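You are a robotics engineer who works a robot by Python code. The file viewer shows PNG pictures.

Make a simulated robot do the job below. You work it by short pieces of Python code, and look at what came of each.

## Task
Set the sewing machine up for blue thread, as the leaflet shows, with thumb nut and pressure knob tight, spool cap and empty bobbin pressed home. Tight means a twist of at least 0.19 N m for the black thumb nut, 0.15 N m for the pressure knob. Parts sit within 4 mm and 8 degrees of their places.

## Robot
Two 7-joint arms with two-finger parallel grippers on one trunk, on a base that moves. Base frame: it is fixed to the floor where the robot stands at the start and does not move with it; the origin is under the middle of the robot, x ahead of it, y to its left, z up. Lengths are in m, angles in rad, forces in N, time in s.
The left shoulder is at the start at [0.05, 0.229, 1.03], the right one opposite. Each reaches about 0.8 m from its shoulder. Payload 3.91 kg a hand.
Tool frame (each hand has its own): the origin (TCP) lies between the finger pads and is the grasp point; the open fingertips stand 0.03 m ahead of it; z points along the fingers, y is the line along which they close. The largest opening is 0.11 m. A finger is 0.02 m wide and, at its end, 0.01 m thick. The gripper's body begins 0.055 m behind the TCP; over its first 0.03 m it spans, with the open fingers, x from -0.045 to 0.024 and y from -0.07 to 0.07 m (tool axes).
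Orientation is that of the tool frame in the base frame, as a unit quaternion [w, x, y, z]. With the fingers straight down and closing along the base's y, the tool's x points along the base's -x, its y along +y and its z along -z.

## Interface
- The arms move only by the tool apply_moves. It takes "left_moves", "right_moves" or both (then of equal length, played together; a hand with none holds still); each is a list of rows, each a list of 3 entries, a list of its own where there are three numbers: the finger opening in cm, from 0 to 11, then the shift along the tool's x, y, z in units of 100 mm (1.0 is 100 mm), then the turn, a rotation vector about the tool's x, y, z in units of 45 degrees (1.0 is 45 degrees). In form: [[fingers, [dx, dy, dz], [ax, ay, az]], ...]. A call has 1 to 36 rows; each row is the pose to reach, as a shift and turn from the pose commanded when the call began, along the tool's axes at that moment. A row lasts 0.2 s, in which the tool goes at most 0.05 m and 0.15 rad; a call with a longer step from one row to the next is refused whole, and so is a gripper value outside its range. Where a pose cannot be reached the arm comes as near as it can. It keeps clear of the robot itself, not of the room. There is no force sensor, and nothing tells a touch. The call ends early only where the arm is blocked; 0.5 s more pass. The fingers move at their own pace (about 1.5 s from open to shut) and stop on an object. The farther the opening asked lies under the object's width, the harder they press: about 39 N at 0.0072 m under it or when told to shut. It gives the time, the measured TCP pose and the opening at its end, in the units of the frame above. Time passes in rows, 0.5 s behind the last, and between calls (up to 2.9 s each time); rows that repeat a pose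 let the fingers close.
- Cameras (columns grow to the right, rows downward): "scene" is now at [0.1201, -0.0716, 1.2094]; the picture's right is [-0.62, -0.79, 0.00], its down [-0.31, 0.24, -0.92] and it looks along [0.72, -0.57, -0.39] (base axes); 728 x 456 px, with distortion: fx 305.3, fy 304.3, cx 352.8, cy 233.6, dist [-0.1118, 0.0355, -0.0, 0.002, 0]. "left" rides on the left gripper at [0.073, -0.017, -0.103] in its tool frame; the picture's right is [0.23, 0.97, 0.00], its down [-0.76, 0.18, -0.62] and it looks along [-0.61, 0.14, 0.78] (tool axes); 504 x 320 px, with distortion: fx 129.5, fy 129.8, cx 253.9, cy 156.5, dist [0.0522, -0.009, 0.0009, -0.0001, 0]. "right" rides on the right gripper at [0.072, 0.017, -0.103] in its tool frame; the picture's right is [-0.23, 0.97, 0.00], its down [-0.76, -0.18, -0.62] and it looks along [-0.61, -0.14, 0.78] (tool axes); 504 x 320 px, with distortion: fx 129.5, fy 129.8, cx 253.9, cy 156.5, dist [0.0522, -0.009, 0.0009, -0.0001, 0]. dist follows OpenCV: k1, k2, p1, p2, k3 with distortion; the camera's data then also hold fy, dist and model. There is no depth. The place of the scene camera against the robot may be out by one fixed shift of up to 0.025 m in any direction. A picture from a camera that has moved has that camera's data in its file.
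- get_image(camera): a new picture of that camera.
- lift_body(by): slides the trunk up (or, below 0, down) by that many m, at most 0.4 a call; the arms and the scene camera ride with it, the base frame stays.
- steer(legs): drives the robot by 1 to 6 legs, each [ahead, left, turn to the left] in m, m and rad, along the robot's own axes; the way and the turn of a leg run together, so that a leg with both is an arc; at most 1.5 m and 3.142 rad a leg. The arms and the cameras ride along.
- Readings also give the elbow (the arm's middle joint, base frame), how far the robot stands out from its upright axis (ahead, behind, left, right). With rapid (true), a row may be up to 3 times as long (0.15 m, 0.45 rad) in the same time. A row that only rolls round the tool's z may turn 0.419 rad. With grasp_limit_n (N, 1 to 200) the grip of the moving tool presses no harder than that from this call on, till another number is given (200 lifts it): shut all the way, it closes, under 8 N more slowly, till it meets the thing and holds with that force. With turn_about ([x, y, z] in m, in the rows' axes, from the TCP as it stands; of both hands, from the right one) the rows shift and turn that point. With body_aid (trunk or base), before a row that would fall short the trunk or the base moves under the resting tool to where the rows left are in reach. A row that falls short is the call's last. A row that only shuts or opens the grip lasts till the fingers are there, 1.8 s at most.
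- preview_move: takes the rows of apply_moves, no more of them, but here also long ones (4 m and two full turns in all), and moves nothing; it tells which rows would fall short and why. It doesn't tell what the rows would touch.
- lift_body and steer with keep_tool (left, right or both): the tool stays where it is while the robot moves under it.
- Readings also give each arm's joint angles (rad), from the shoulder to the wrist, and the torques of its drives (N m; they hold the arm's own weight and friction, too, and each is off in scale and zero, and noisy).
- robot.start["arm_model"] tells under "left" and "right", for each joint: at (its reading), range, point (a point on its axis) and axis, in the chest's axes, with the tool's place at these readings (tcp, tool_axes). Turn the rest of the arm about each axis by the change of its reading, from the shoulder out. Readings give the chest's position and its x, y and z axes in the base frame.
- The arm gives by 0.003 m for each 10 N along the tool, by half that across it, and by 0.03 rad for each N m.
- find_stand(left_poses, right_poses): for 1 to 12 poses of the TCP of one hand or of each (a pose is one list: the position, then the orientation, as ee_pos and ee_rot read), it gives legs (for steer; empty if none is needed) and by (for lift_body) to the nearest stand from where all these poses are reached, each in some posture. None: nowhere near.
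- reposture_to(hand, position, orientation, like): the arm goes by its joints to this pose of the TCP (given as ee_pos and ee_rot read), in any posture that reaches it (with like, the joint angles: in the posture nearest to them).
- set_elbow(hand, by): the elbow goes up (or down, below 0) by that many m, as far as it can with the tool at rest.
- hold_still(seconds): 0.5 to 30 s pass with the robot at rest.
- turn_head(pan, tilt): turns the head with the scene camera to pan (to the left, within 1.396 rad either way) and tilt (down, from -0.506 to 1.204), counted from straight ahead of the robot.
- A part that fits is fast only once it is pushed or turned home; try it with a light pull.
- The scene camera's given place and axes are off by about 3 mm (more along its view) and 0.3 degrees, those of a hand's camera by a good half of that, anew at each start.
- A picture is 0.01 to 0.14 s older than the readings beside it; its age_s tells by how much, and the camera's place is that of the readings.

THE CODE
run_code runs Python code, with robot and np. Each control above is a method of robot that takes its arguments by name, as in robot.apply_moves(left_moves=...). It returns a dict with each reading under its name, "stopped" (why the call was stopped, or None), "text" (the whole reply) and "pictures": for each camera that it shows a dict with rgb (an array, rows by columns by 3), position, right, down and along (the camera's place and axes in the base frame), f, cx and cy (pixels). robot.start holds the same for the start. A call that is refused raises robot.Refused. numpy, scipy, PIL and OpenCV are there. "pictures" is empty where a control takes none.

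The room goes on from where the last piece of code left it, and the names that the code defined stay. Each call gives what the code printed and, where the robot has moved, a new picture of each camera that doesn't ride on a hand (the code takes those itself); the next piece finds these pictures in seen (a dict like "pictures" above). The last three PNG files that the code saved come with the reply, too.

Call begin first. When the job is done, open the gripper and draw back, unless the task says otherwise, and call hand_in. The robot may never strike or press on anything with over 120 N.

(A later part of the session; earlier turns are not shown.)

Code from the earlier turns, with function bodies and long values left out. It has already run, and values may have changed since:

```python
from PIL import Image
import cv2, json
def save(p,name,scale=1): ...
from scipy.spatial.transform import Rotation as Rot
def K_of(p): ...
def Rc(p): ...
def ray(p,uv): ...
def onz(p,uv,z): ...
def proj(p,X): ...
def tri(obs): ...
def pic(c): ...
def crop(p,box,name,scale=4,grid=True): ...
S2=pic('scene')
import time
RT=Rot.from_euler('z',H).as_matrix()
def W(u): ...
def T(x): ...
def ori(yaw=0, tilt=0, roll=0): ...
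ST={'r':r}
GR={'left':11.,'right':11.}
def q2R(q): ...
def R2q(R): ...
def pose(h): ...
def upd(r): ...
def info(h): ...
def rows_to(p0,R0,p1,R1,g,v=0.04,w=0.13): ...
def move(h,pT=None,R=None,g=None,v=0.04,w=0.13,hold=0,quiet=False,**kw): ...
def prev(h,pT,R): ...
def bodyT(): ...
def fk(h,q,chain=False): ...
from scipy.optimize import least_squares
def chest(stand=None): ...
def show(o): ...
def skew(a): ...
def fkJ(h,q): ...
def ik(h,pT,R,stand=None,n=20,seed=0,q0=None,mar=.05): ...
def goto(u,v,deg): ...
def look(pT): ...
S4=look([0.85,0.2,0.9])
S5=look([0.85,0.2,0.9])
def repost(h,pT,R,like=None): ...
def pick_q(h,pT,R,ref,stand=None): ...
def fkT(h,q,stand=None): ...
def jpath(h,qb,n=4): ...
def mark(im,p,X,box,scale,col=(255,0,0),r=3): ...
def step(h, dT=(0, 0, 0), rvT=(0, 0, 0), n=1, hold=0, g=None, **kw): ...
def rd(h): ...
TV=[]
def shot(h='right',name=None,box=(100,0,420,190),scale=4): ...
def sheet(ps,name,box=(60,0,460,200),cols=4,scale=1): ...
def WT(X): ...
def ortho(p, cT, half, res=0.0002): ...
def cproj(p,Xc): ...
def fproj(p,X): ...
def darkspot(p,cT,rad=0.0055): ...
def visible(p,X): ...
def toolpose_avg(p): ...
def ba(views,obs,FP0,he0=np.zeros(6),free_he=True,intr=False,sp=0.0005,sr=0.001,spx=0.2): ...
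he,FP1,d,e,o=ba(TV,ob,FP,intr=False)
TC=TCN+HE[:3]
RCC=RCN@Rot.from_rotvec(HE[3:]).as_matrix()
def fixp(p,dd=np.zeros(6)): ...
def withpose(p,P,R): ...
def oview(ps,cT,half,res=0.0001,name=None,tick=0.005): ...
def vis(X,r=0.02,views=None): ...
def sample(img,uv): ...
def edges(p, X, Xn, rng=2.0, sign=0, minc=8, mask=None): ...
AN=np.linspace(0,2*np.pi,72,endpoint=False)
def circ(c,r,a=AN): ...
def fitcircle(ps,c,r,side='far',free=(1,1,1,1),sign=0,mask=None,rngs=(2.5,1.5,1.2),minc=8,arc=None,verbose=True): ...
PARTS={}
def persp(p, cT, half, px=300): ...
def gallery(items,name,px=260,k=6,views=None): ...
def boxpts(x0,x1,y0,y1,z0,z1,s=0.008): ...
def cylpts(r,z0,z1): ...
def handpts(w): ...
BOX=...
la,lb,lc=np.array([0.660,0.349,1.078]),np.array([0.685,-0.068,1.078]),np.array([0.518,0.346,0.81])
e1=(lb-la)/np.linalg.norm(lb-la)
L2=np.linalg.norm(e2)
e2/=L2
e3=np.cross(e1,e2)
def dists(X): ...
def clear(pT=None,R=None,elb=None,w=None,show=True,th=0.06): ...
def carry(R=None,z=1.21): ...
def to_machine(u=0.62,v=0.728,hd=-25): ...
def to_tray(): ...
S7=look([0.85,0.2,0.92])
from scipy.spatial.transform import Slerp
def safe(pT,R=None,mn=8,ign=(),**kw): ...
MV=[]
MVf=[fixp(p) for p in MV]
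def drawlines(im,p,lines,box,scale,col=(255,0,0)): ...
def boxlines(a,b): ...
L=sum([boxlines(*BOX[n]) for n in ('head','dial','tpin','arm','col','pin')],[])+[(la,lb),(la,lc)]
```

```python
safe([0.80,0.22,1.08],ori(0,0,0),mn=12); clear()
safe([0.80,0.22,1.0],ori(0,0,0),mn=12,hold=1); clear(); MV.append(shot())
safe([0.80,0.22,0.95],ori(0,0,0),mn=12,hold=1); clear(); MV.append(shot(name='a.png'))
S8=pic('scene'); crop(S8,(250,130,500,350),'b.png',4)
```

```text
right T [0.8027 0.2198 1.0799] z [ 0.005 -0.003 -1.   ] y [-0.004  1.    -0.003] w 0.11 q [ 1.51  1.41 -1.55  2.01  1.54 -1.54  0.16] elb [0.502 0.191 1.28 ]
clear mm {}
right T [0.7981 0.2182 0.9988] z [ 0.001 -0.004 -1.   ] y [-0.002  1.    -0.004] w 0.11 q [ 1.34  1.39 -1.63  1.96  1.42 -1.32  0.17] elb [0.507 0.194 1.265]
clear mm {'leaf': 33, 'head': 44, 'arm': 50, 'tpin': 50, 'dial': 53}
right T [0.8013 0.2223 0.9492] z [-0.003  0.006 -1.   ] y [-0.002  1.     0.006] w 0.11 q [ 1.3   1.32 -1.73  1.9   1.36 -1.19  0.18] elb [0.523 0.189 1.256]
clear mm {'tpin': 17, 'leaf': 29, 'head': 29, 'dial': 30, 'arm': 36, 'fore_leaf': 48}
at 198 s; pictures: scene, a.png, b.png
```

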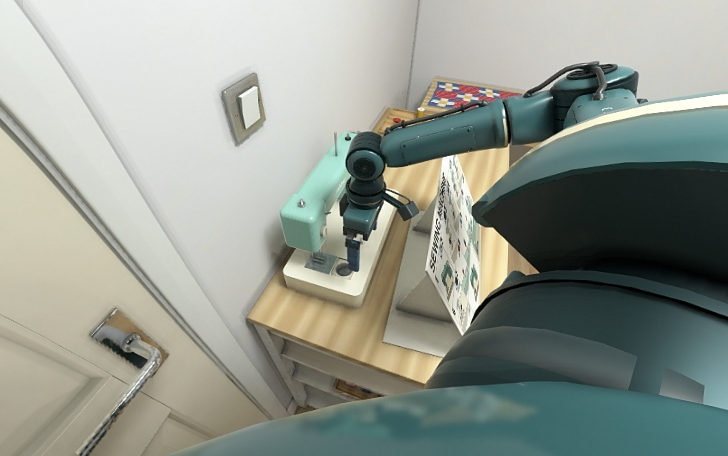

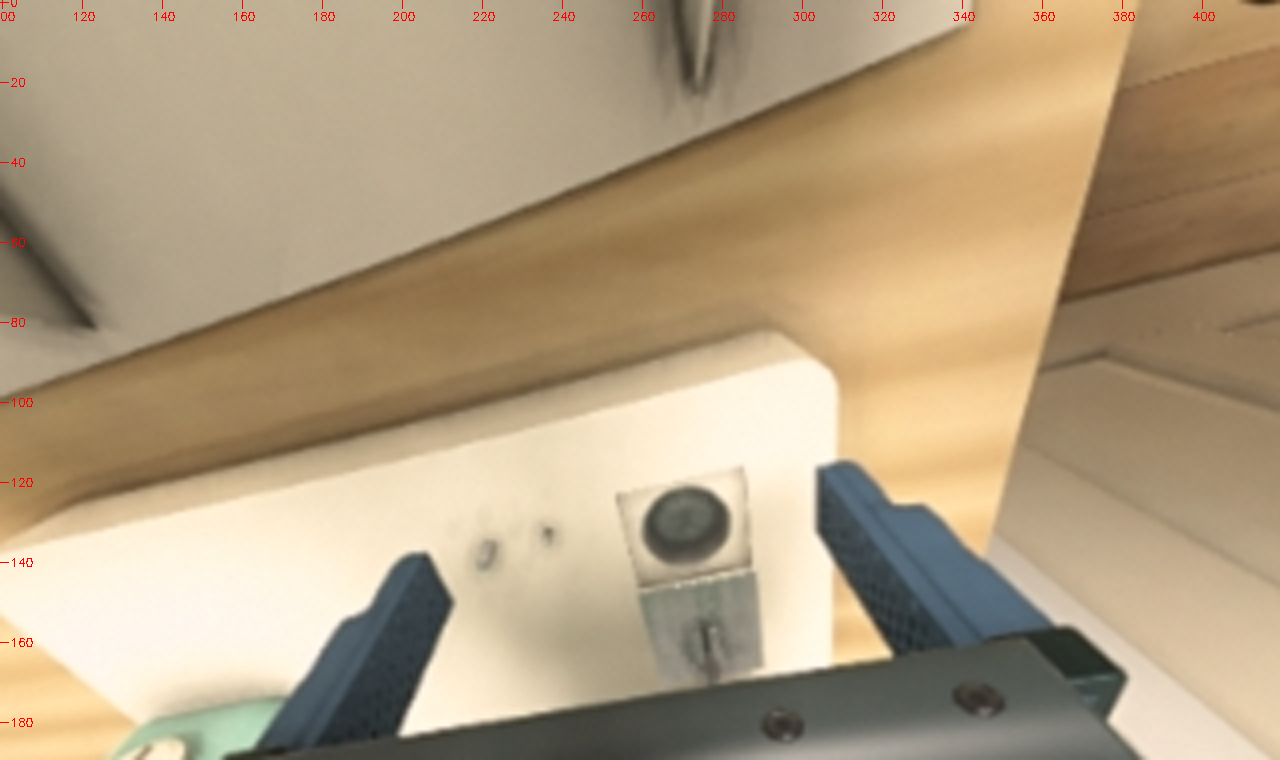

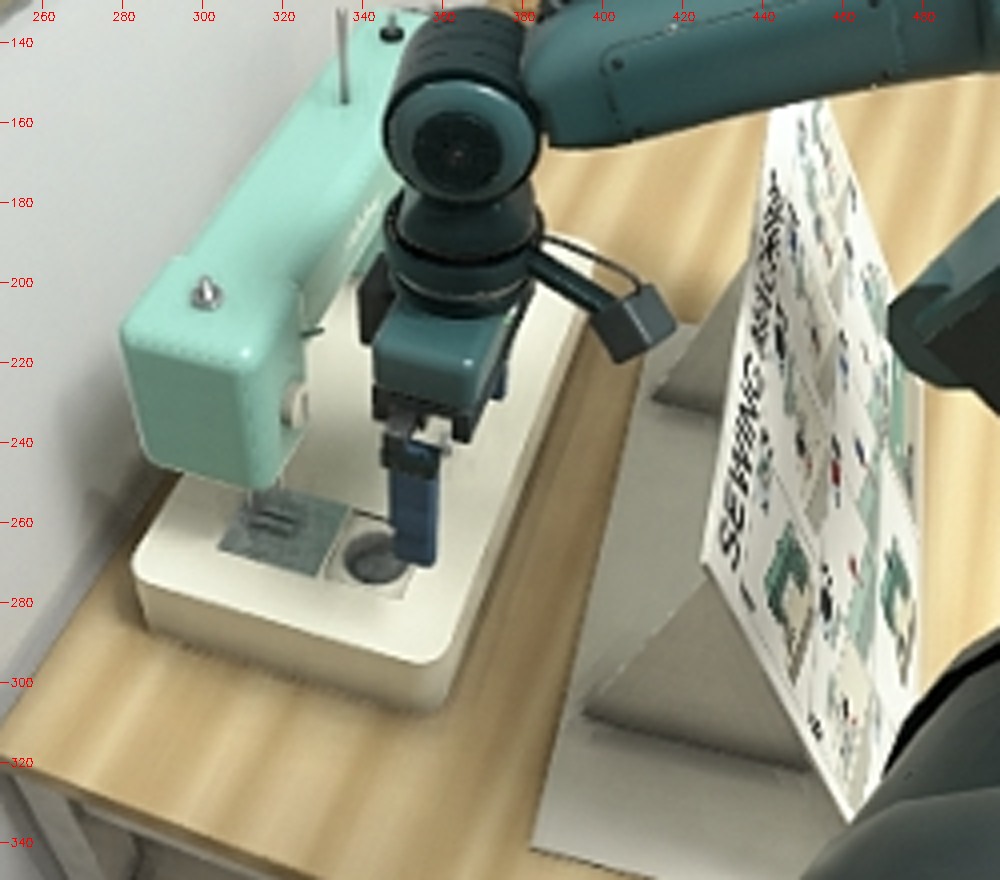

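```python
upd(robot.set_elbow(hand='right',by=0.08)); info('right'); clear(th=0.1)
for p_,o_ in [([0.805,0.23,0.915],(0,0,0)),([0.83,0.24,0.91],(0,15,0)),([0.83,0.20,0.91],(0,15,0)),([0.825,0.17,0.915],(0,10,0)),([0.81,0.15,0.915],(20,5,0)),([0.80,0.18,0.915],(-30,5,0)),([0.795,0.22,0.915],(-50,5,0)),([0.785,0.22,0.915],(-80,5,0)),([0.785,0.15,0.92],(-80,0,0)),([0.80,0.22,0.92],(-20,0,0))]:
    try:
        safe(p_,ori(*o_),mn=9,hold=1,quiet=True); MV.append(shot()); clear()
    except Exception as ex: print(p_,o_,ex)
info('right')
sheet(MV[12:],'a.png')
```

```text
right T [0.8011 0.2221 0.9497] z [-0.001  0.004 -1.   ] y [0.    1.    0.004] w 0.11 q [ 1.95  1.2  -2.53  1.9   1.51 -0.96  0.22] elb [0.557 0.183 1.313]
clear mm {'tpin': 17, 'leaf': 28, 'head': 30, 'dial': 30, 'arm': 37, 'fore_leaf': 70}
clear mm {'tpin': 12, 'dial': 14, 'head': 25, 'arm': 32, 'leaf': 38, 'fore_leaf': 51}
[0.83, 0.24, 0.91] (0, 15, 0) too close {'tpin': 12, 'dial': 8, 'head': 19, 'arm': 26}
[0.83, 0.2, 0.91] (0, 15, 0) too close {'tpin': 12, 'dial': 8, 'head': 19, 'arm': 26}
clear mm {'dial': 19, 'tpin': 21, 'head': 24, 'arm': 26, 'fore_leaf': 30, 'leaf': 40, 'col': 52}
clear mm {'arm': 24, 'leaf': 25, 'fore_leaf': 33, 'tpin': 39, 'col': 42, 'dial': 44, 'head': 46}
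[0.8, 0.18, 0.915] (-30, 5, 0) too close {'leaf': 25, 'arm': 27, 'dial': 7, 'tpin': 16, 'head': 18}
[0.795, 0.22, 0.915] (-50, 5, 0) too close {'leaf': 25, 'arm': 28, 'tpin': 13, 'dial': 0, 'head': 10}
[0.785, 0.22, 0.915] (-80, 5, 0) too close {'leaf': 26, 'dial': 4, 'tpin': 14, 'head': 12, 'fore_leaf': 30, 'arm': 19}
clear mm {'arm': 23, 'fore_leaf': 32, 'tpin': 40, 'head': 41, 'dial': 45, 'leaf': 52}
[0.8, 0.22, 0.92] (-20, 0, 0) too close {'arm': 16, 'tpin': 9, 'dial': 1, 'head': 10}
right T [0.7846 0.1503 0.9216] z [-0.002 -0.003 -1.   ] y [ 0.985  0.171 -0.003] w 0.11 q [ 1.55  1.3  -2.12  1.66  1.5  -1.02  1.34] elb [0.535 0.189 1.27 ]
at 206 s; pictures: scene, a.png
```

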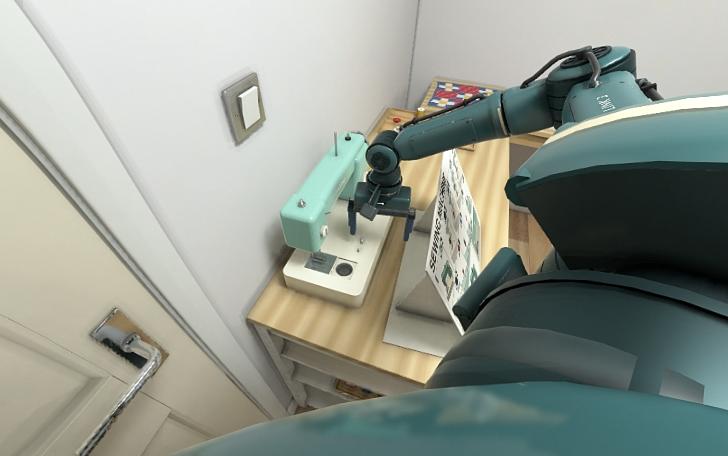

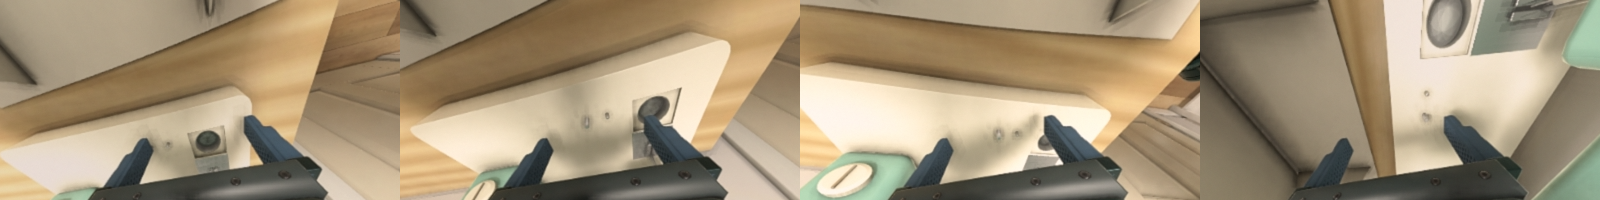

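```python
safe([0.79,0.16,0.97],ori(-60,0,0),mn=9,hold=1,quiet=True); MV.append(shot())
safe([0.80,0.17,1.0],ori(0,0,0),mn=9,hold=1,quiet=True); MV.append(shot())
safe([0.80,0.20,1.12],ori(0,0,0),mn=9,hold=1); MV.append(shot())
MVf=[fixp(p) for p in MV]
print(len(MV))
w_=fitcircle(MVf,[0.834,0.243,0.862],0.0178,'all',sign=1,rngs=(3,2,1.5,1.2))
gallery([([0.834,0.243,0.862],0.04),([0.823,0.175,0.868],0.03),([0.915,0.244,1.035],0.02),([0.917,-0.017,1.035],0.02)],'a.png',views=MVf)
oview([MVf[15]],[0.84,0.21,0.864],(0.06,0.075),0.00015,'c.png',0.01)
oview([MVf[12]],[0.84,0.21,0.864],(0.06,0.075),0.00015,'b.png',0.01)
```

```text
right T [0.8002 0.1971 1.12  ] z [-0.002 -0.    -1.   ] y [ 0.005  1.    -0.   ] w 0.11 q [ 1.88  1.41 -1.82  1.94  1.63 -1.61  0.09] elb [0.502 0.192 1.3  ]
19
circle [837.66 243.67 852.87  18.66] n 1044 med 0.238
at 211 s; pictures: scene, a.png, c.png, b.png
```

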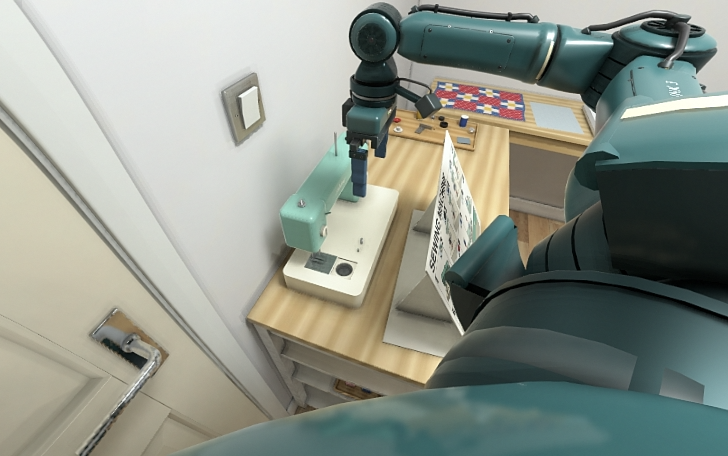

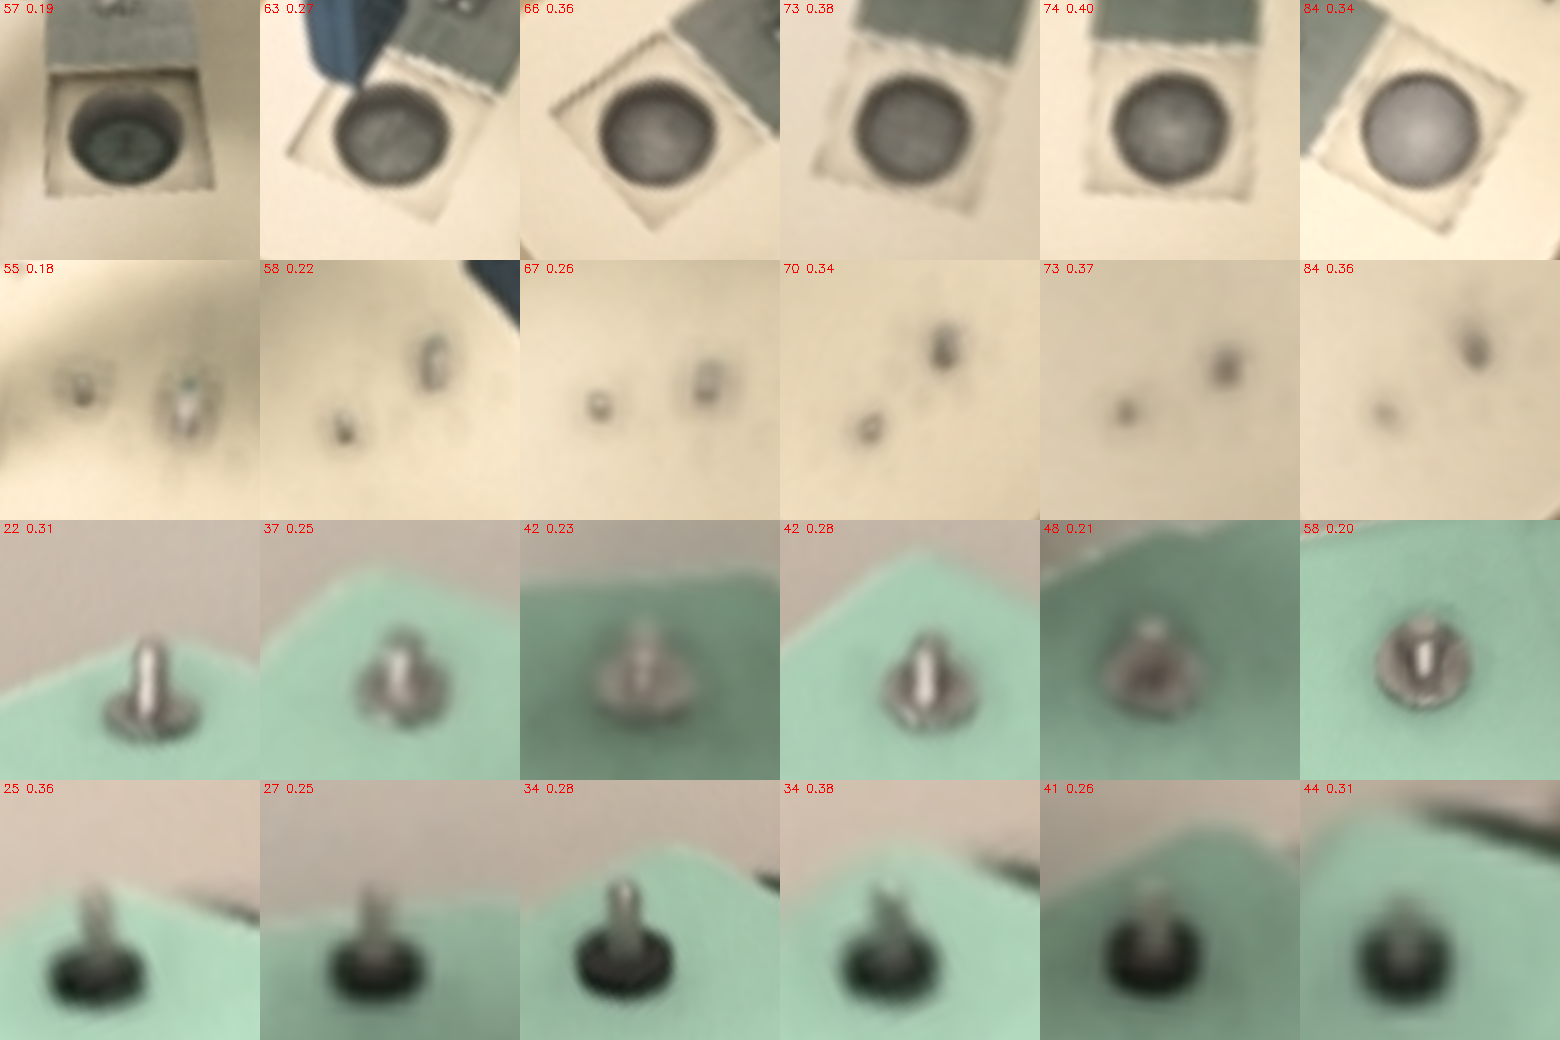

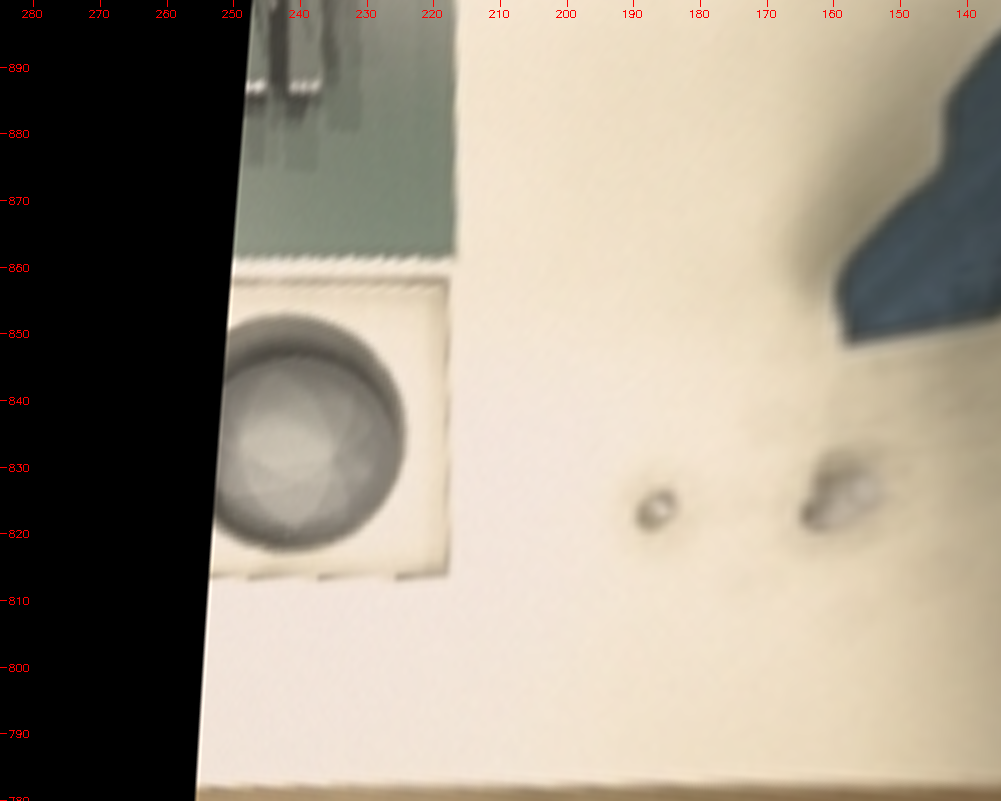

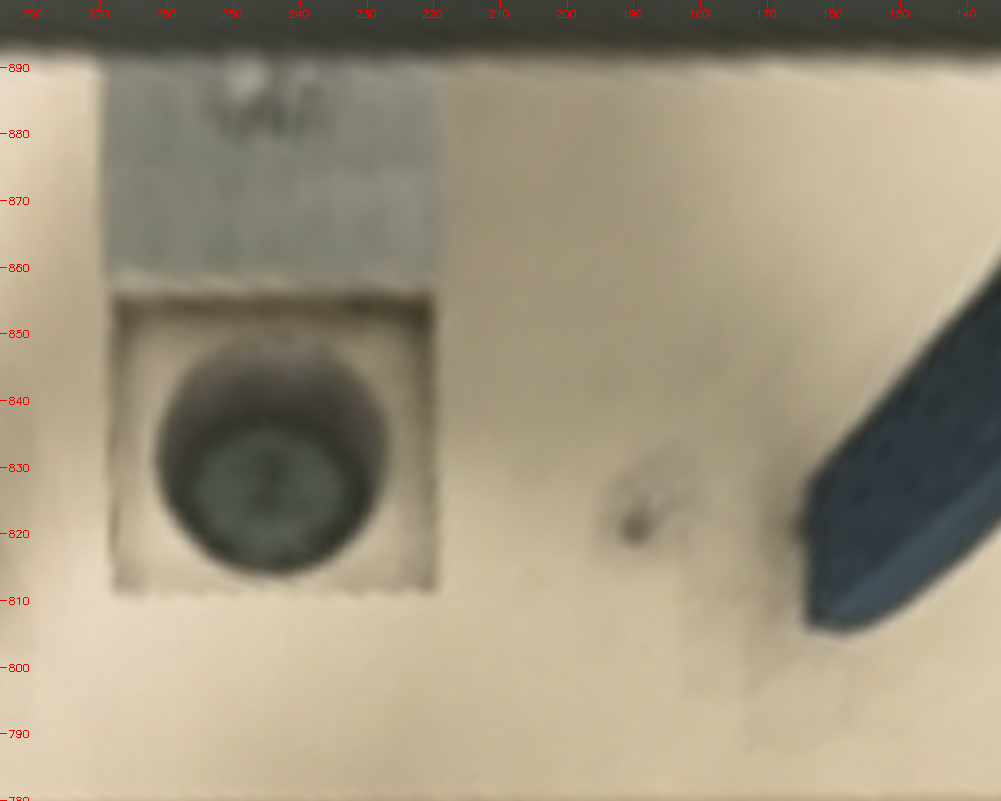

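```python
def seg(a,b,nrm,n=14):
    X=np.linspace(a,b,n); return X,X+1e-4*np.array(nrm,float)
def cseg(c,r): return circ(c,r),circ(c,r+1e-4)
def occluded(cam,X,names=('head','dial','arm','col')):
    occ=np.zeros(len(X),bool); D=cam-X
    for n in names:
        a,b=map(np.array,BOX[n]); a=a-np.array([0,0,0.008])
        with np.errstate(all='ignore'):
            t0=(a-X)/D;t1=(b-X)/D
        tn=np.nanmax(np.minimum(t0,t1),1);tf=np.nanmin(np.maximum(t0,t1),1)
        occ|=(tn<tf)&(tf>0)&(tn<1)
    return occ
def edge_ba(ps,model,x0,free,dd0=None,rngs=(3,2,1.2),free_pose=True,sp=0.0005,sr=0.001,masks=None,occ=True,verbose=True,use=None,spx=0.35):
    keys=list(x0); x=dict(x0); nv=len(ps); dd=np.zeros((nv,6)) if dd0 is None else np.array(dd0,float).copy()
    TP=[toolpose_avg(p) for p in ps]
    def view(i,d): return withpose(ps[i],TP[i][0]+d[:3],TP[i][1]@Rot.from_rotvec(d[3:]).as_matrix())
    for rng in rngs:
        D=[]; C=model(x)
        for i in range(nv):
            p=view(i,dd[i]); cam=T(p['position']); L=[]
            for n,(X,Xn,sign,cond,minc) in C.items():
                if use is not None and n not in use: continue
                Xc=(WT(X)-p['position'])@Rc(p)
                good=(Xc[:,2]>0.02)&(np.hypot(Xc[:,0],Xc[:,1])<2.2*Xc[:,2])
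                if good.sum()<3: continue
                uv,nn,ok,gm=edges(p,X,Xn,rng,sign,minc,None if masks is None else masks[i]); ok&=good
                dot=((cam-X)*(Xn-X)).sum(1)
                if cond=='far': ok&=dot<0
                if cond=='near': ok&=dot>0
                if occ and X[:,2].max()<0.9: ok&=~occluded(cam,X)
                if ok.sum()>2: L.append((n,ok,uv[ok],nn[ok]))
            D.append(L)
        def res_view(i,C,d):
            if not D[i]: return np.zeros(0)
            p=view(i,d); X=np.vstack([C[n][0][ok] for n,ok,uv,nn in D[i]])
            return ((fproj(p,WT(X))-np.vstack([l[2] for l in D[i]]))*np.vstack([l[3] for l in D[i]])).sum(1)
        nf=len(free); pri=np.array([sp]*3+[sr]*3)
        for it in range(6):
            C=model(x); Cs=[model({**x,k:x[k]+1e-5}) for k in free]
            N=nf+(6*nv if free_pose else 0); A=np.zeros((N,N)); b=np.zeros(N); allr=[]
            for i in range(nv):
                r0=res_view(i,C,dd[i]); allr.append(r0)
                J=np.zeros((len(r0),N))
                if len(r0):
                    for k in range(nf): J[:,k]=(res_view(i,Cs[k],dd[i])-r0)/1e-5
                    if free_pose:
                        for k in range(6): J[:,nf+6*i+k]=(res_view(i,C,dd[i]+1e-5*np.eye(6)[k])-r0)/1e-5
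                w=1/(1+(r0/0.25)**2)/spx**2
                A+=J.T@(J*w[:,None]); b-=J.T@(w*r0)
                if free_pose:
                    s=slice(nf+6*i,nf+6*i+6); A[s,s]+=np.diag(1/pri**2); b[s]-=dd[i]/pri**2
            A[:nf,:nf]+=np.eye(nf)/0.01**2
            st=np.linalg.solve(A,b)
            for k,n in enumerate(free): x[n]+=st[k]
            if free_pose: dd+=st[nf:].reshape(nv,6)
    sd=np.sqrt(np.diag(np.linalg.inv(A)))
    if verbose:
        print({n:(round(x[n]*1000,2),round(sd[k]*1000,2)) for k,n in enumerate(free)})
        print('med res',np.median(np.abs(np.concatenate(allr))).round(3),'n',[len(r) for r in allr])
    return x,dd,[view(i,dd[i]) for i in range(nv)]
def MR(x,X):   # machine frame (about the well) -> table
    c,s=np.cos(x['psi']),np.sin(x['psi']); X=np.array(X,float)
    return np.stack([x['wu']+c*X[...,0]-s*X[...,1],x['wv']+s*X[...,0]+c*X[...,1],X[...,2]],-1)
def bedmodel(x):
    z=x['zb'];C={}
    def add(n,s,sign,cond,minc=8): C[n]=(MR(x,s[0]),MR(x,s[1]),sign,cond,minc)
    add('well',cseg([0,0,x['wz']],x['wr']),1,'all',15)
    add('npF',seg([x['npF'],-.022,z],[x['npF'],.022,z],[-1,0,0]),1,'all')
    add('npL',seg([.031,x['npL'],z],[.07,x['npL'],z],[0,1,0]),1,'all')
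    add('npR',seg([.031,x['npR'],z],[.07,x['npR'],z],[0,-1,0]),1,'all')
    add('bedL',seg([-.035,x['bL'],x['ze']],[.10,x['bL'],x['ze']],[0,1,0],20),0,'far')
    add('bedR',seg([-.035,x['bR'],x['ze']],[.02,x['bR'],x['ze']],[0,-1,0],10),0,'far')
    add('bedF',seg([x['bF'],-.28,x['ze']],[x['bF'],.03,x['ze']],[-1,0,0],40),-1,'all')
    return C
x0=dict(wu=.835,wv=.2435,psi=0.,wz=.857,wr=.018,zb=.860,npF=.026,npL=.026,npR=-.026,bL=.052,bR=-.30,bF=-.054,ze=.86)
im=oview([MVf[0]],[0.85,0.12,0.860],(0.1,0.2),0.0003,'a.png',0.02)
```

```text
at 211 s; pictures: a.png
```

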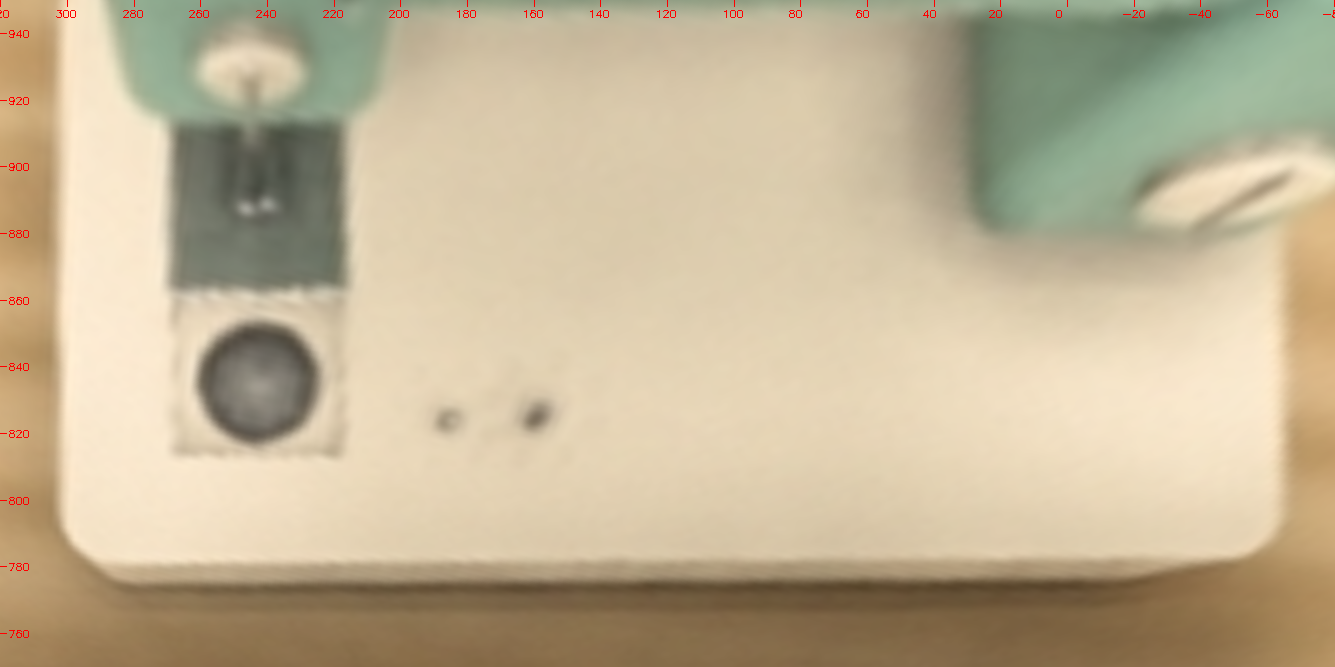

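```python
x0=dict(wu=.836,wv=.243,psi=0.,wz=.857,wr=.018,zb=.860,npF=.027,npL=.026,npR=-.026,bL=.059,bR=-.307,bF=-.055,ze=.86)
t=time.time()
XM,DM,MVf=edge_ba(MV,bedmodel,x0,list(x0),rngs=(2.5,1.8,1.2))
print(time.time()-t); print((DM*1000).round(1).T)
oview([MVf[i] for i in (11,12,13,15,16,17)],[0.84,0.21,XM['zb']],(0.05,0.075),0.00012,'a.png',0.005)
oview([MVf[15]],[0.84,0.21,XM['zb']],(0.05,0.075),0.00012,'b.png',0.005)
oview([MVf[12]],[0.84,0.21,XM['zb']],(0.05,0.075),0.00012,'c.png',0.005)
```

```text
{'wu': (np.float64(837.42), np.float64(0.17)), 'wv': (np.float64(243.57), np.float64(0.14)), 'psi': (np.float64(5.67), np.float64(0.38)), 'wz': (np.float64(853.1), np.float64(0.38)), 'wr': (np.float64(18.68), np.float64(0.03)), 'zb': (np.float64(857.35), np.float64(0.39)), 'npF': (np.float64(26.4), np.float64(0.11)), 'npL': (np.float64(26.68), np.float64(0.08)), 'npR': (np.float64(-26.78), np.float64(0.07)), 'bL': (np.float64(59.67), np.float64(0.11)), 'bR': (np.float64(-309.46), np.float64(0.39)), 'bF': (np.float64(-55.98), np.float64(0.1)), 'ze': (np.float64(857.29), np.float64(0.37))}
med res 0.091 n [178, 178, 152, 155, 147, 36, 8, 50, 146, 158, 175, 169, 128, 133, 106, 95, 150, 145, 180]
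8.269225120544434
[[ 0.2 -0.7 -0.2 -0.3  0.1  0.4  0.2 -0.  -0.3  0.4  1.3 -0.2 -0.7 -0.1
  -0.2  0.1 -0.3  0.3  0.2]
 [ 0.5  0.1  0.1 -0.   0.6 -0.3  0.5  0.1  0.  -0.4  0.  -0.5 -0.2 -0.6
  -0.6  0.8 -0.1 -0.3  0.4]
 [ 0.1  0.3 -0.  -0.   0.1  0.1 -0.2  0.4 -0.  -0.3  0.1 -0.1 -0.2  0.3
   0.1 -0.5 -0.2 -0.2  0.1]
 [-0.7  0.3 -0.1 -0.1 -0.6 -0.3 -0.5 -0.3  0.5 -0.4 -0.6 -0.1  0.8 -0.1
   0.3  0.2  0.   0.  -0.5]
 [-0.1  0.5  0.3  0.1 -0.1 -0.5  0.3 -0.  -0.3 -0.2 -0.7 -0.   0.3 -0.1
   0.   0.1 -0.1 -0.2 -0.1]
 [-0.2  1.9 -1.2  0.   1.1 -0.1  0.3 -0.1 -1.1 -0.6  0.2  0.1 -0.1  0.6
   1.4 -0.7 -0.9 -0.2  0.4]]
at 211 s; pictures: a.png, b.png, c.png
```

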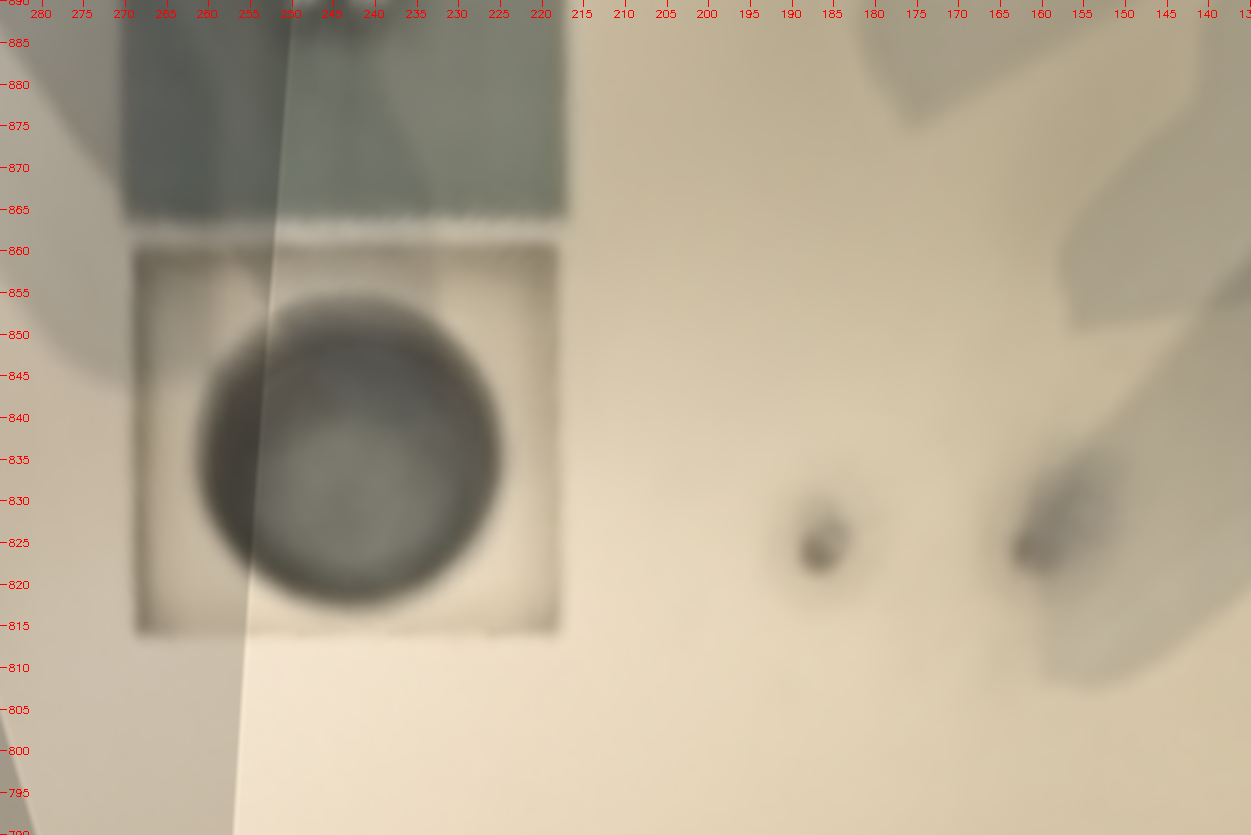

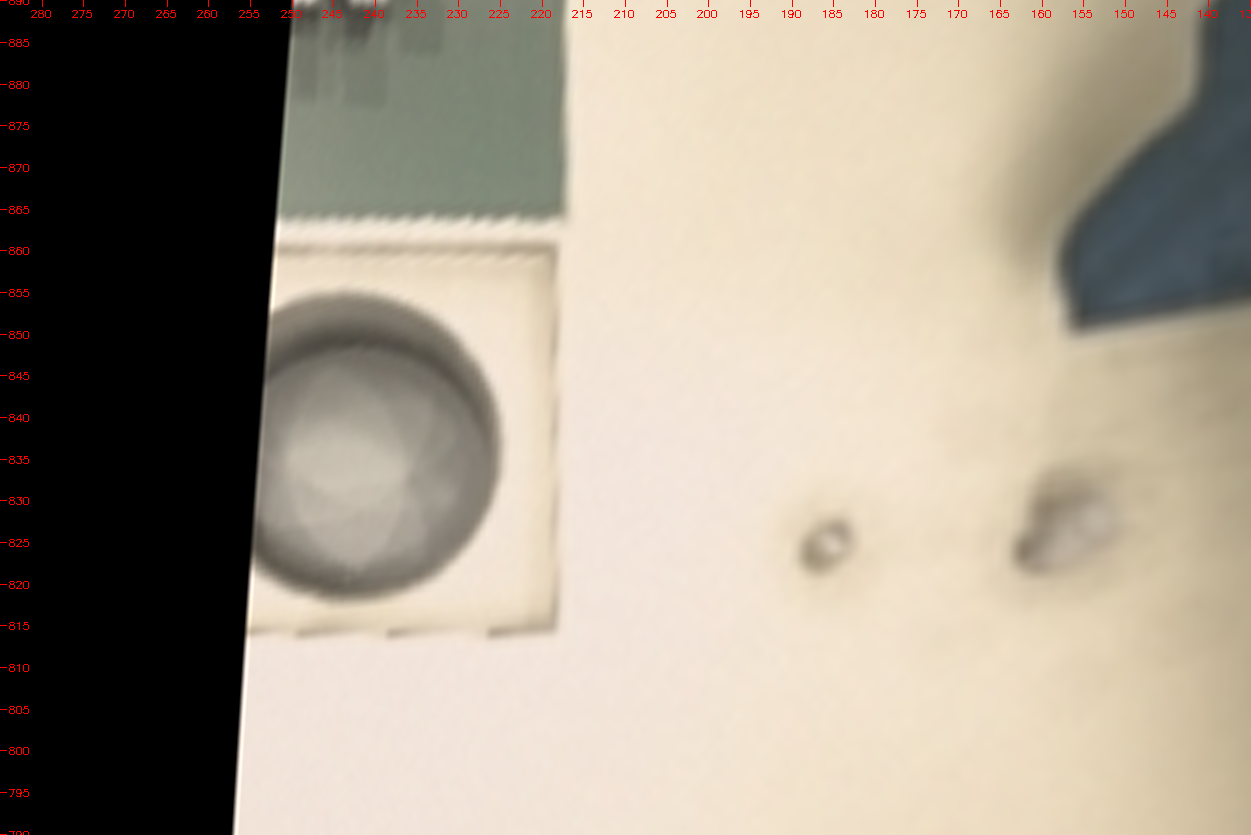

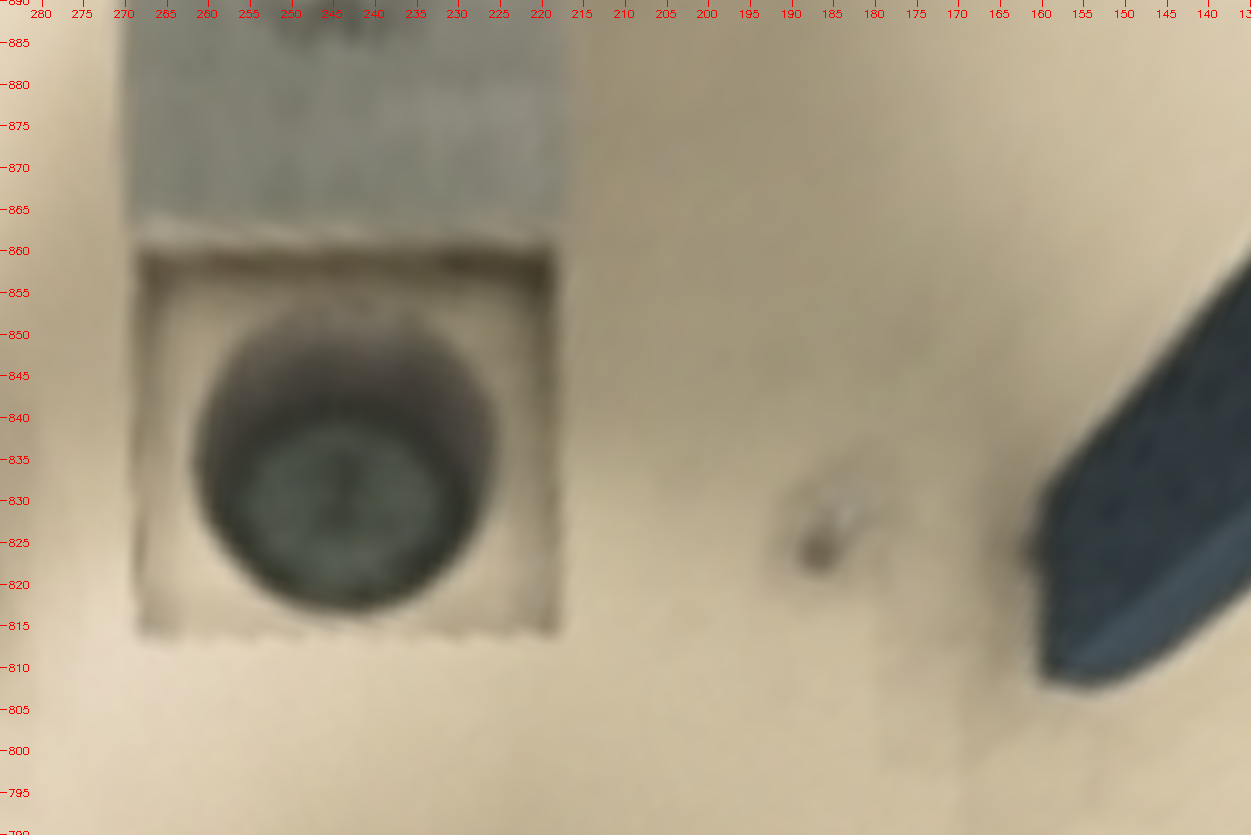

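```python
def topmodel(x):
    C={}
    C['wind']=(*cseg([x['du'],x['dv'],x['dz']],x['dr']),1,'far',10)
    C['windb']=(*cseg([x['du'],x['dv'],x['dzb']],x['dr']),1,'near',10)
    C['knob']=(*cseg([x['ku'],x['kv'],x['kz']],x['kr']),0,'all',8)
    a=AN; X=np.stack([np.full(72,x['iu']),x['iv']+x['ir']*np.cos(a),x['iz']+x['ir']*np.sin(a)],1); Xn=X+1e-4*np.stack([0*a,np.cos(a),np.sin(a)],1)
    C['dial']=(X,Xn,0,'far',10)
    return C
for i in (0,1,3,4,7,9):
    print(i,T(MVf[i]['position']).round(3))
X,e=tri([(MVf[3],(126.5,128.5)),(MVf[0],fproj(MVf[0],WT([0.92,-0.017,1.028]))[0])]);
items=[([0.920,0.244,1.028],0.02),([0.921,-0.017,1.028],0.02),([0.872,0.244,0.968],0.025),([0.921,0.063,1.055],0.045)]
gallery(items,'a.png',views=MVf,px=260)
im=np.array(Image.open('a.png'))
for r_ in range(4):
    for c_ in range(6): cv2.drawMarker(im,(130+260*c_,130+260*r_),(255,0,0),0,12,1)
Image.fromarray(im).save('a.png')
```

```text
0 [0.73  0.239 1.25 ]
1 [0.742 0.258 1.192]
3 [0.745 0.135 1.191]
4 [0.752 0.117 1.223]
7 [0.704 0.048 1.153]
9 [0.817 0.273 1.204]
at 211 s; pictures: a.png
```

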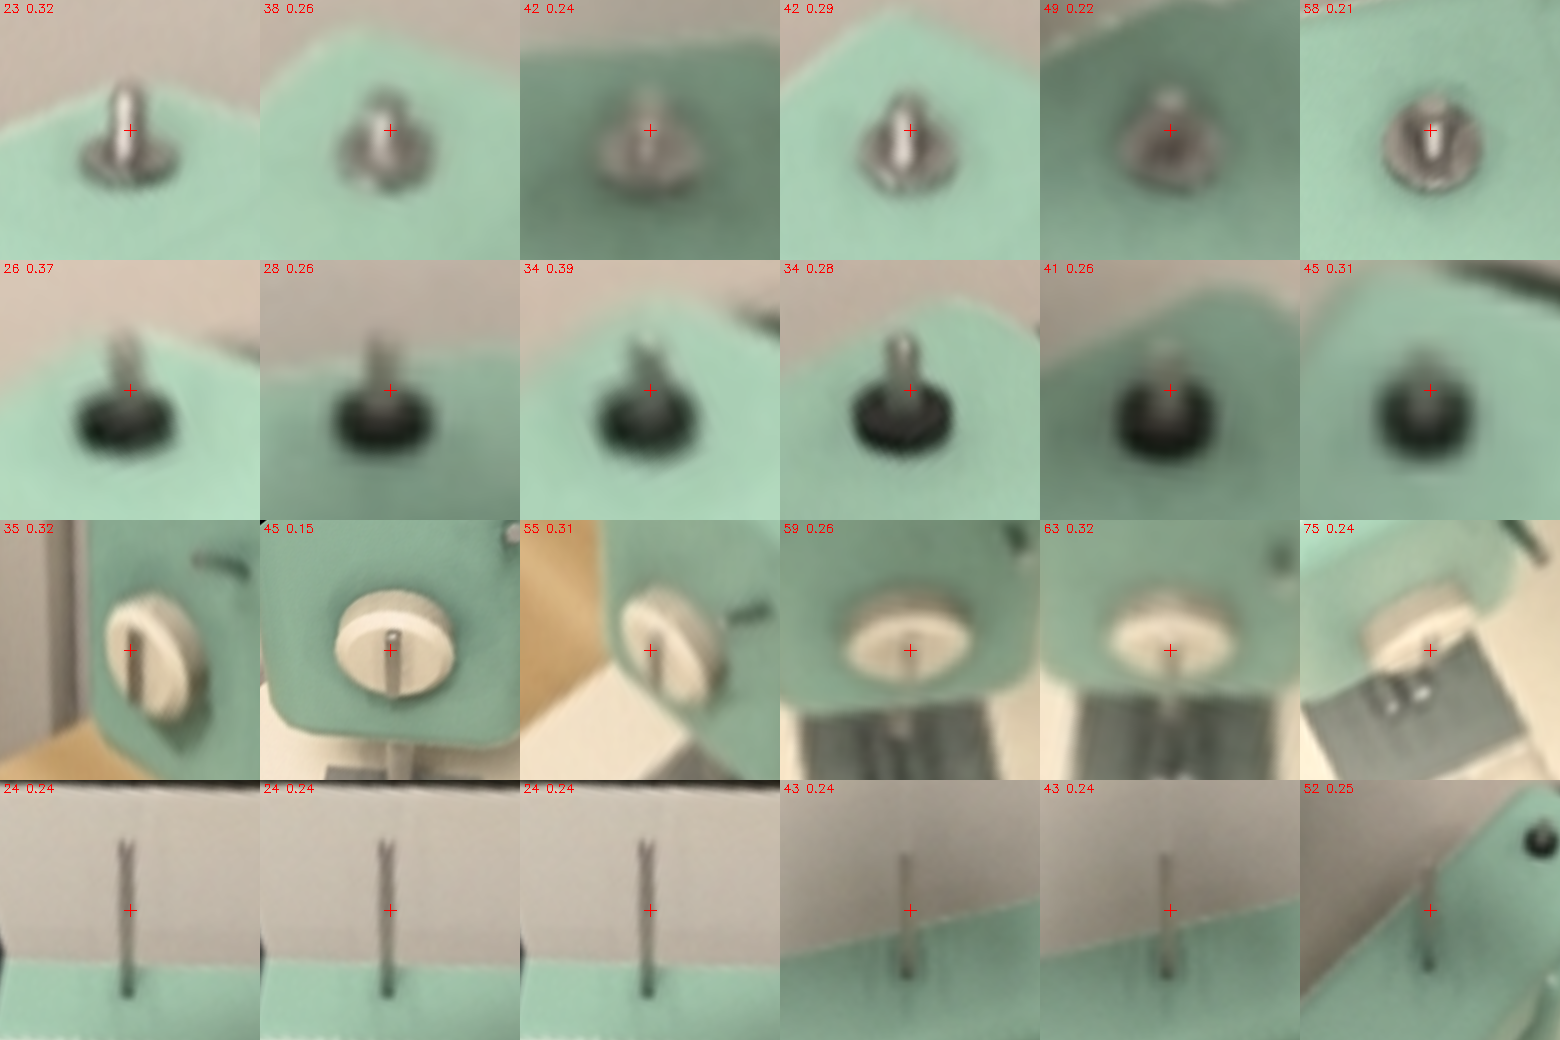

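```python
xt=dict(du=.9205,dv=-.0162,dz=1.0235,dzb=1.021,dr=.0075,ku=.9195,kv=.244,kz=1.0235,kr=.0075,iu=.8735,iv=.2438,iz=.967,ir=.0115)
XT,_,_=edge_ba(MV[:11]+[MV[18]],topmodel,xt,list(xt),dd0=DM[list(range(11))+[18]],free_pose=False,rngs=(2,1.5,1.2),occ=False)
# scene camera shift from known points
KP={'well':np.array([XM['wu'],XM['wv'],XM['wz']]),'pegbot':np.array([.8245,.1865,.8573]),'studbot':np.array([.8245,.1605,.8573]),
'npFL':MR(XM,[XM['npF'],XM['npL'],XM['zb']]),'npFR':MR(XM,[XM['npF'],XM['npR'],XM['zb']]),'wind':np.array([XT['du'],XT['dv'],XT['dz']-.001]),'knob':np.array([XT['ku'],XT['kv'],XT['kz']]),'bspool':FP1['bspool'],'yspool':FP1['yspool'],'bbob':FP1['bbob']}
so=[(S4,'well',(344.3,260.2)),(S5,'well',(347.3,267.5)),(S4,'pegbot',(364.8,248.7)),(S5,'pegbot',(369.7,254)),(S4,'studbot',(371.8,243.3)),(S5,'studbot',(376.5,247.5)),(S4,'npFL',(328,259.3)),(S5,'npFL',(328,267.3)),(S4,'npFR',(343.3,247.8)),(S5,'npFR',(344.5,254)),
(S4,'wind',(387.9,144.3)),(S5,'wind',(384.6,141.7)),(S2,'wind',(406.7,176.8)),(S4,'knob',(313.6,183.3)),(S5,'knob',(309.2,174.2)),(S2,'knob',(315.2,171)),(S2,'bspool',(667.8,320.8)),(S2,'yspool',(624.8,267.3)),(S2,'bbob',(579.3,306.5))]
def fixs(p,s):
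    q=dict(p); R=Rc(p); q['position']=p['position']+R@s[:3]+np.array([s[6],s[7],s[8]]); R=R@Rot.from_rotvec(s[3:6]).as_matrix(); q['right'],q['down'],q['along']=R.T; return q
def f(s): return np.r_[np.concatenate([fproj(fixs(p,s),WT(KP[n]))[0]-uv for p,n,uv in so])/0.3,s[:3]/0.005,s[3:6]/0.005,s[6:]/0.01]
o=least_squares(f,np.zeros(9),x_scale=0.001); SS=o.x; print((SS*1000).round(1),(o.fun[:-9]*.3).round(1))
```

```text
{'du': (np.float64(920.97), np.float64(0.15)), 'dv': (np.float64(-15.94), np.float64(0.14)), 'dz': (np.float64(1024.8), np.float64(0.18)), 'dzb': (np.float64(1021.0), np.float64(0.17)), 'dr': (np.float64(7.33), np.float64(0.08)), 'ku': (np.float64(919.23), np.float64(0.08)), 'kv': (np.float64(243.95), np.float64(0.04)), 'kz': (np.float64(1023.13), np.float64(0.11)), 'kr': (np.float64(8.26), np.float64(0.03)), 'iu': (np.float64(873.86), np.float64(0.11)), 'iv': (np.float64(243.81), np.float64(0.09)), 'iz': (np.float64(963.8), np.float64(0.19)), 'ir': (np.float64(10.55), np.float64(0.11))}
med res 0.178 n [145, 167, 73, 170, 110, 67, 67, 169, 59, 99, 0, 69]
[  0.3   0.3   2.4   2.    2.7   2.    5.3   1.2 -12.7] [-0.  -0.1  0.1 -0.2 -0.1 -0.1 -0.1 -0.3 -0.2 -0.2 -0.   0.3 -0.3  0.3
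 -0.3  0.2  0.4 -0.2  0.3  0.1  0.1  0.   0.   0.  -0.1 -0.2  0.2  0.1
  0.  -0.   0.   0.1 -0.  -0.   0.   0.2  0.  -0.1]
at 211 s; pictures: none, as the robot has not moved
```

```python
BOX={'head':([0.881,0.217,0.913],[0.958,0.273,1.023]),'dial':([0.871,0.232,0.952],[0.885,0.256,0.976]),'tpin':([0.867,0.223,0.997],[0.885,0.231,1.005]),'arm':([0.886,-0.05,0.967],[0.955,0.22,1.023]),'col':([0.858,-0.08,0.857],[0.96,0.03,1.01]),
 'wall':([1.0,-2,0],[1.2,2,3]),'switch':([0.99,0.175,1.148],[1.1,0.265,1.238]),'pin':([0.917,0.060,1.02],[0.924,0.067,1.081])}
la,lb,lc=[v+np.array([0.005,0.001,-0.011]) for v in (np.array([0.660,0.349,1.078]),np.array([0.685,-0.068,1.078]),np.array([0.518,0.346,0.81]))]
PCAM={k:TV[0][k] for k in ('f','fy','cx','cy','dist')}
def tproj(X): return cproj(PCAM,(np.atleast_2d(X)-TC)@RCC)     # tool frame -> pixel
def handmask(w,extra=(),grow=2):
    M=np.zeros((320,504),np.uint8)
    cv2.fillPoly(M,[np.array([[130,190],[370,154],[390,320],[100,320]])],1)
    L=list(extra)
    for s in (1,-1):
        y=lambda a,b:sorted([s*(w/2+a),s*(w/2+b)])
        L+=[boxpts(-.011,.011,*y(-.001,.011),0,.031),boxpts(-.013,.013,*y(-.001,.018),-.055,.004)]
    for X in L: cv2.fillConvexPoly(M,cv2.convexHull(np.round(tproj(X)).astype(np.int32)),1)
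    return cv2.dilate(M,np.ones((2*grow+1,2*grow+1),np.uint8))
HELD=[]
def locate(model,x,name=None,rngs=(2.5,1.5,1.2),use=None,p=None,box=(170,50,350,180),scale=6):
    p=p or shot(); M=handmask(p['w'],HELD)
    _,d,v=edge_ba([p],model,x,[],masks=[M],rngs=rngs,verbose=False,use=use,sp=0.0006)
    v=v[0]; v['dd']=d[0]; v['mask']=M
    if name:
        im=crop(v,box,None,scale)
        for n,c in model(x).items():
            uv=fproj(v,WT(c[0]))
            for a in uv:
                if 0<=a[0]<504 and 0<=a[1]<320 and not M[int(a[1]),int(a[0])]: cv2.circle(im,tuple(int(k) for k in np.round((a-box[:2]+.5)*scale)),1,(0,255,0),-1)
        Image.fromarray(im).save(name)
    return v
def servo(model,x,pT,R,tol=0.00025,it=4,name=None,**kw):
    for k in range(it):
        v=locate(model,x,name=name,**kw); P,Rm=v['tool']; e=np.array(pT)-T(P); rv=T(Rot.from_matrix(R@Rm.T).as_rotvec())
        print(' err mm',(e*1000).round(2),'mrad',(rv*1000).round(1),'corr',(v['dd'][:3]*1000).round(1))
        if (np.linalg.norm(e[:2])<tol and abs(e[2])<3*tol and np.linalg.norm(rv)<0.004) or k==it-1: break
        if np.linalg.norm(rv)<0.003: rv=rv*0
        step('right',e,rv,n=max(1,int(np.ceil(np.linalg.norm(e)/0.01))),hold=1)
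    return v
def traymodel_for(names):
    def m(x):
        C={}
        for n in names:
            c=PARTS[n]; C[n]=(*cseg(c[:3],c[3]),0,'far',10)
        if 'case' in names: C['casei']=(*cseg(PARTS['case'][:3],.01252),1,'far',4); C['caseb']=(*cseg([*PARTS['case'][:2],.8056],.01676),1,'near',10)
        for n,r_ in (('bspool',.00298),('yspool',.00298),('bbob',.00265),('ebob',.00254),('nut',.003),('g1',.00284),('g2',.00335)):
            if n in names or n in TRAYH: C[n+'h']=(*cseg(FP1[n],r_),1,'all',10)
        return C
    return m
TRAYH=['yspool','g1','g2']
carry(ori(-20,10,0))
to_tray()
info('right')
```

```text
right T [0.7849 0.2283 1.2075] z [ 0.165 -0.06  -0.985] y [0.345 0.938 0.   ] w 0.11 q [ 2.02  1.51 -1.64  2.12  1.7  -1.73  0.54] elb [0.472 0.199 1.298]
body (array([0.618, 0.756]), np.float64(-24.9), 1.2834) [0.394, 0.295, 0.439, 0.598]
body (array([0.111, 0.765]), np.float64(25.9), 1.2824) [0.395, 0.295, 0.439, 0.599]
body (array([ 0.096, -0.368]), np.float64(25.0), 1.2832) [0.395, 0.295, 0.439, 0.599]
body (array([ 0.15 , -0.381]), np.float64(25.0), 1.2833) [0.395, 0.295, 0.438, 0.599]
right T [ 0.6374 -0.5717  1.2059] z [ 0.15   0.085 -0.985] y [-0.502  0.865 -0.001] w 0.11 q [ 2.02  1.51 -1.64  2.11  1.7  -1.73  0.53] elb [ 0.456 -0.83   1.298]
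at 229 s; pictures: scene
```

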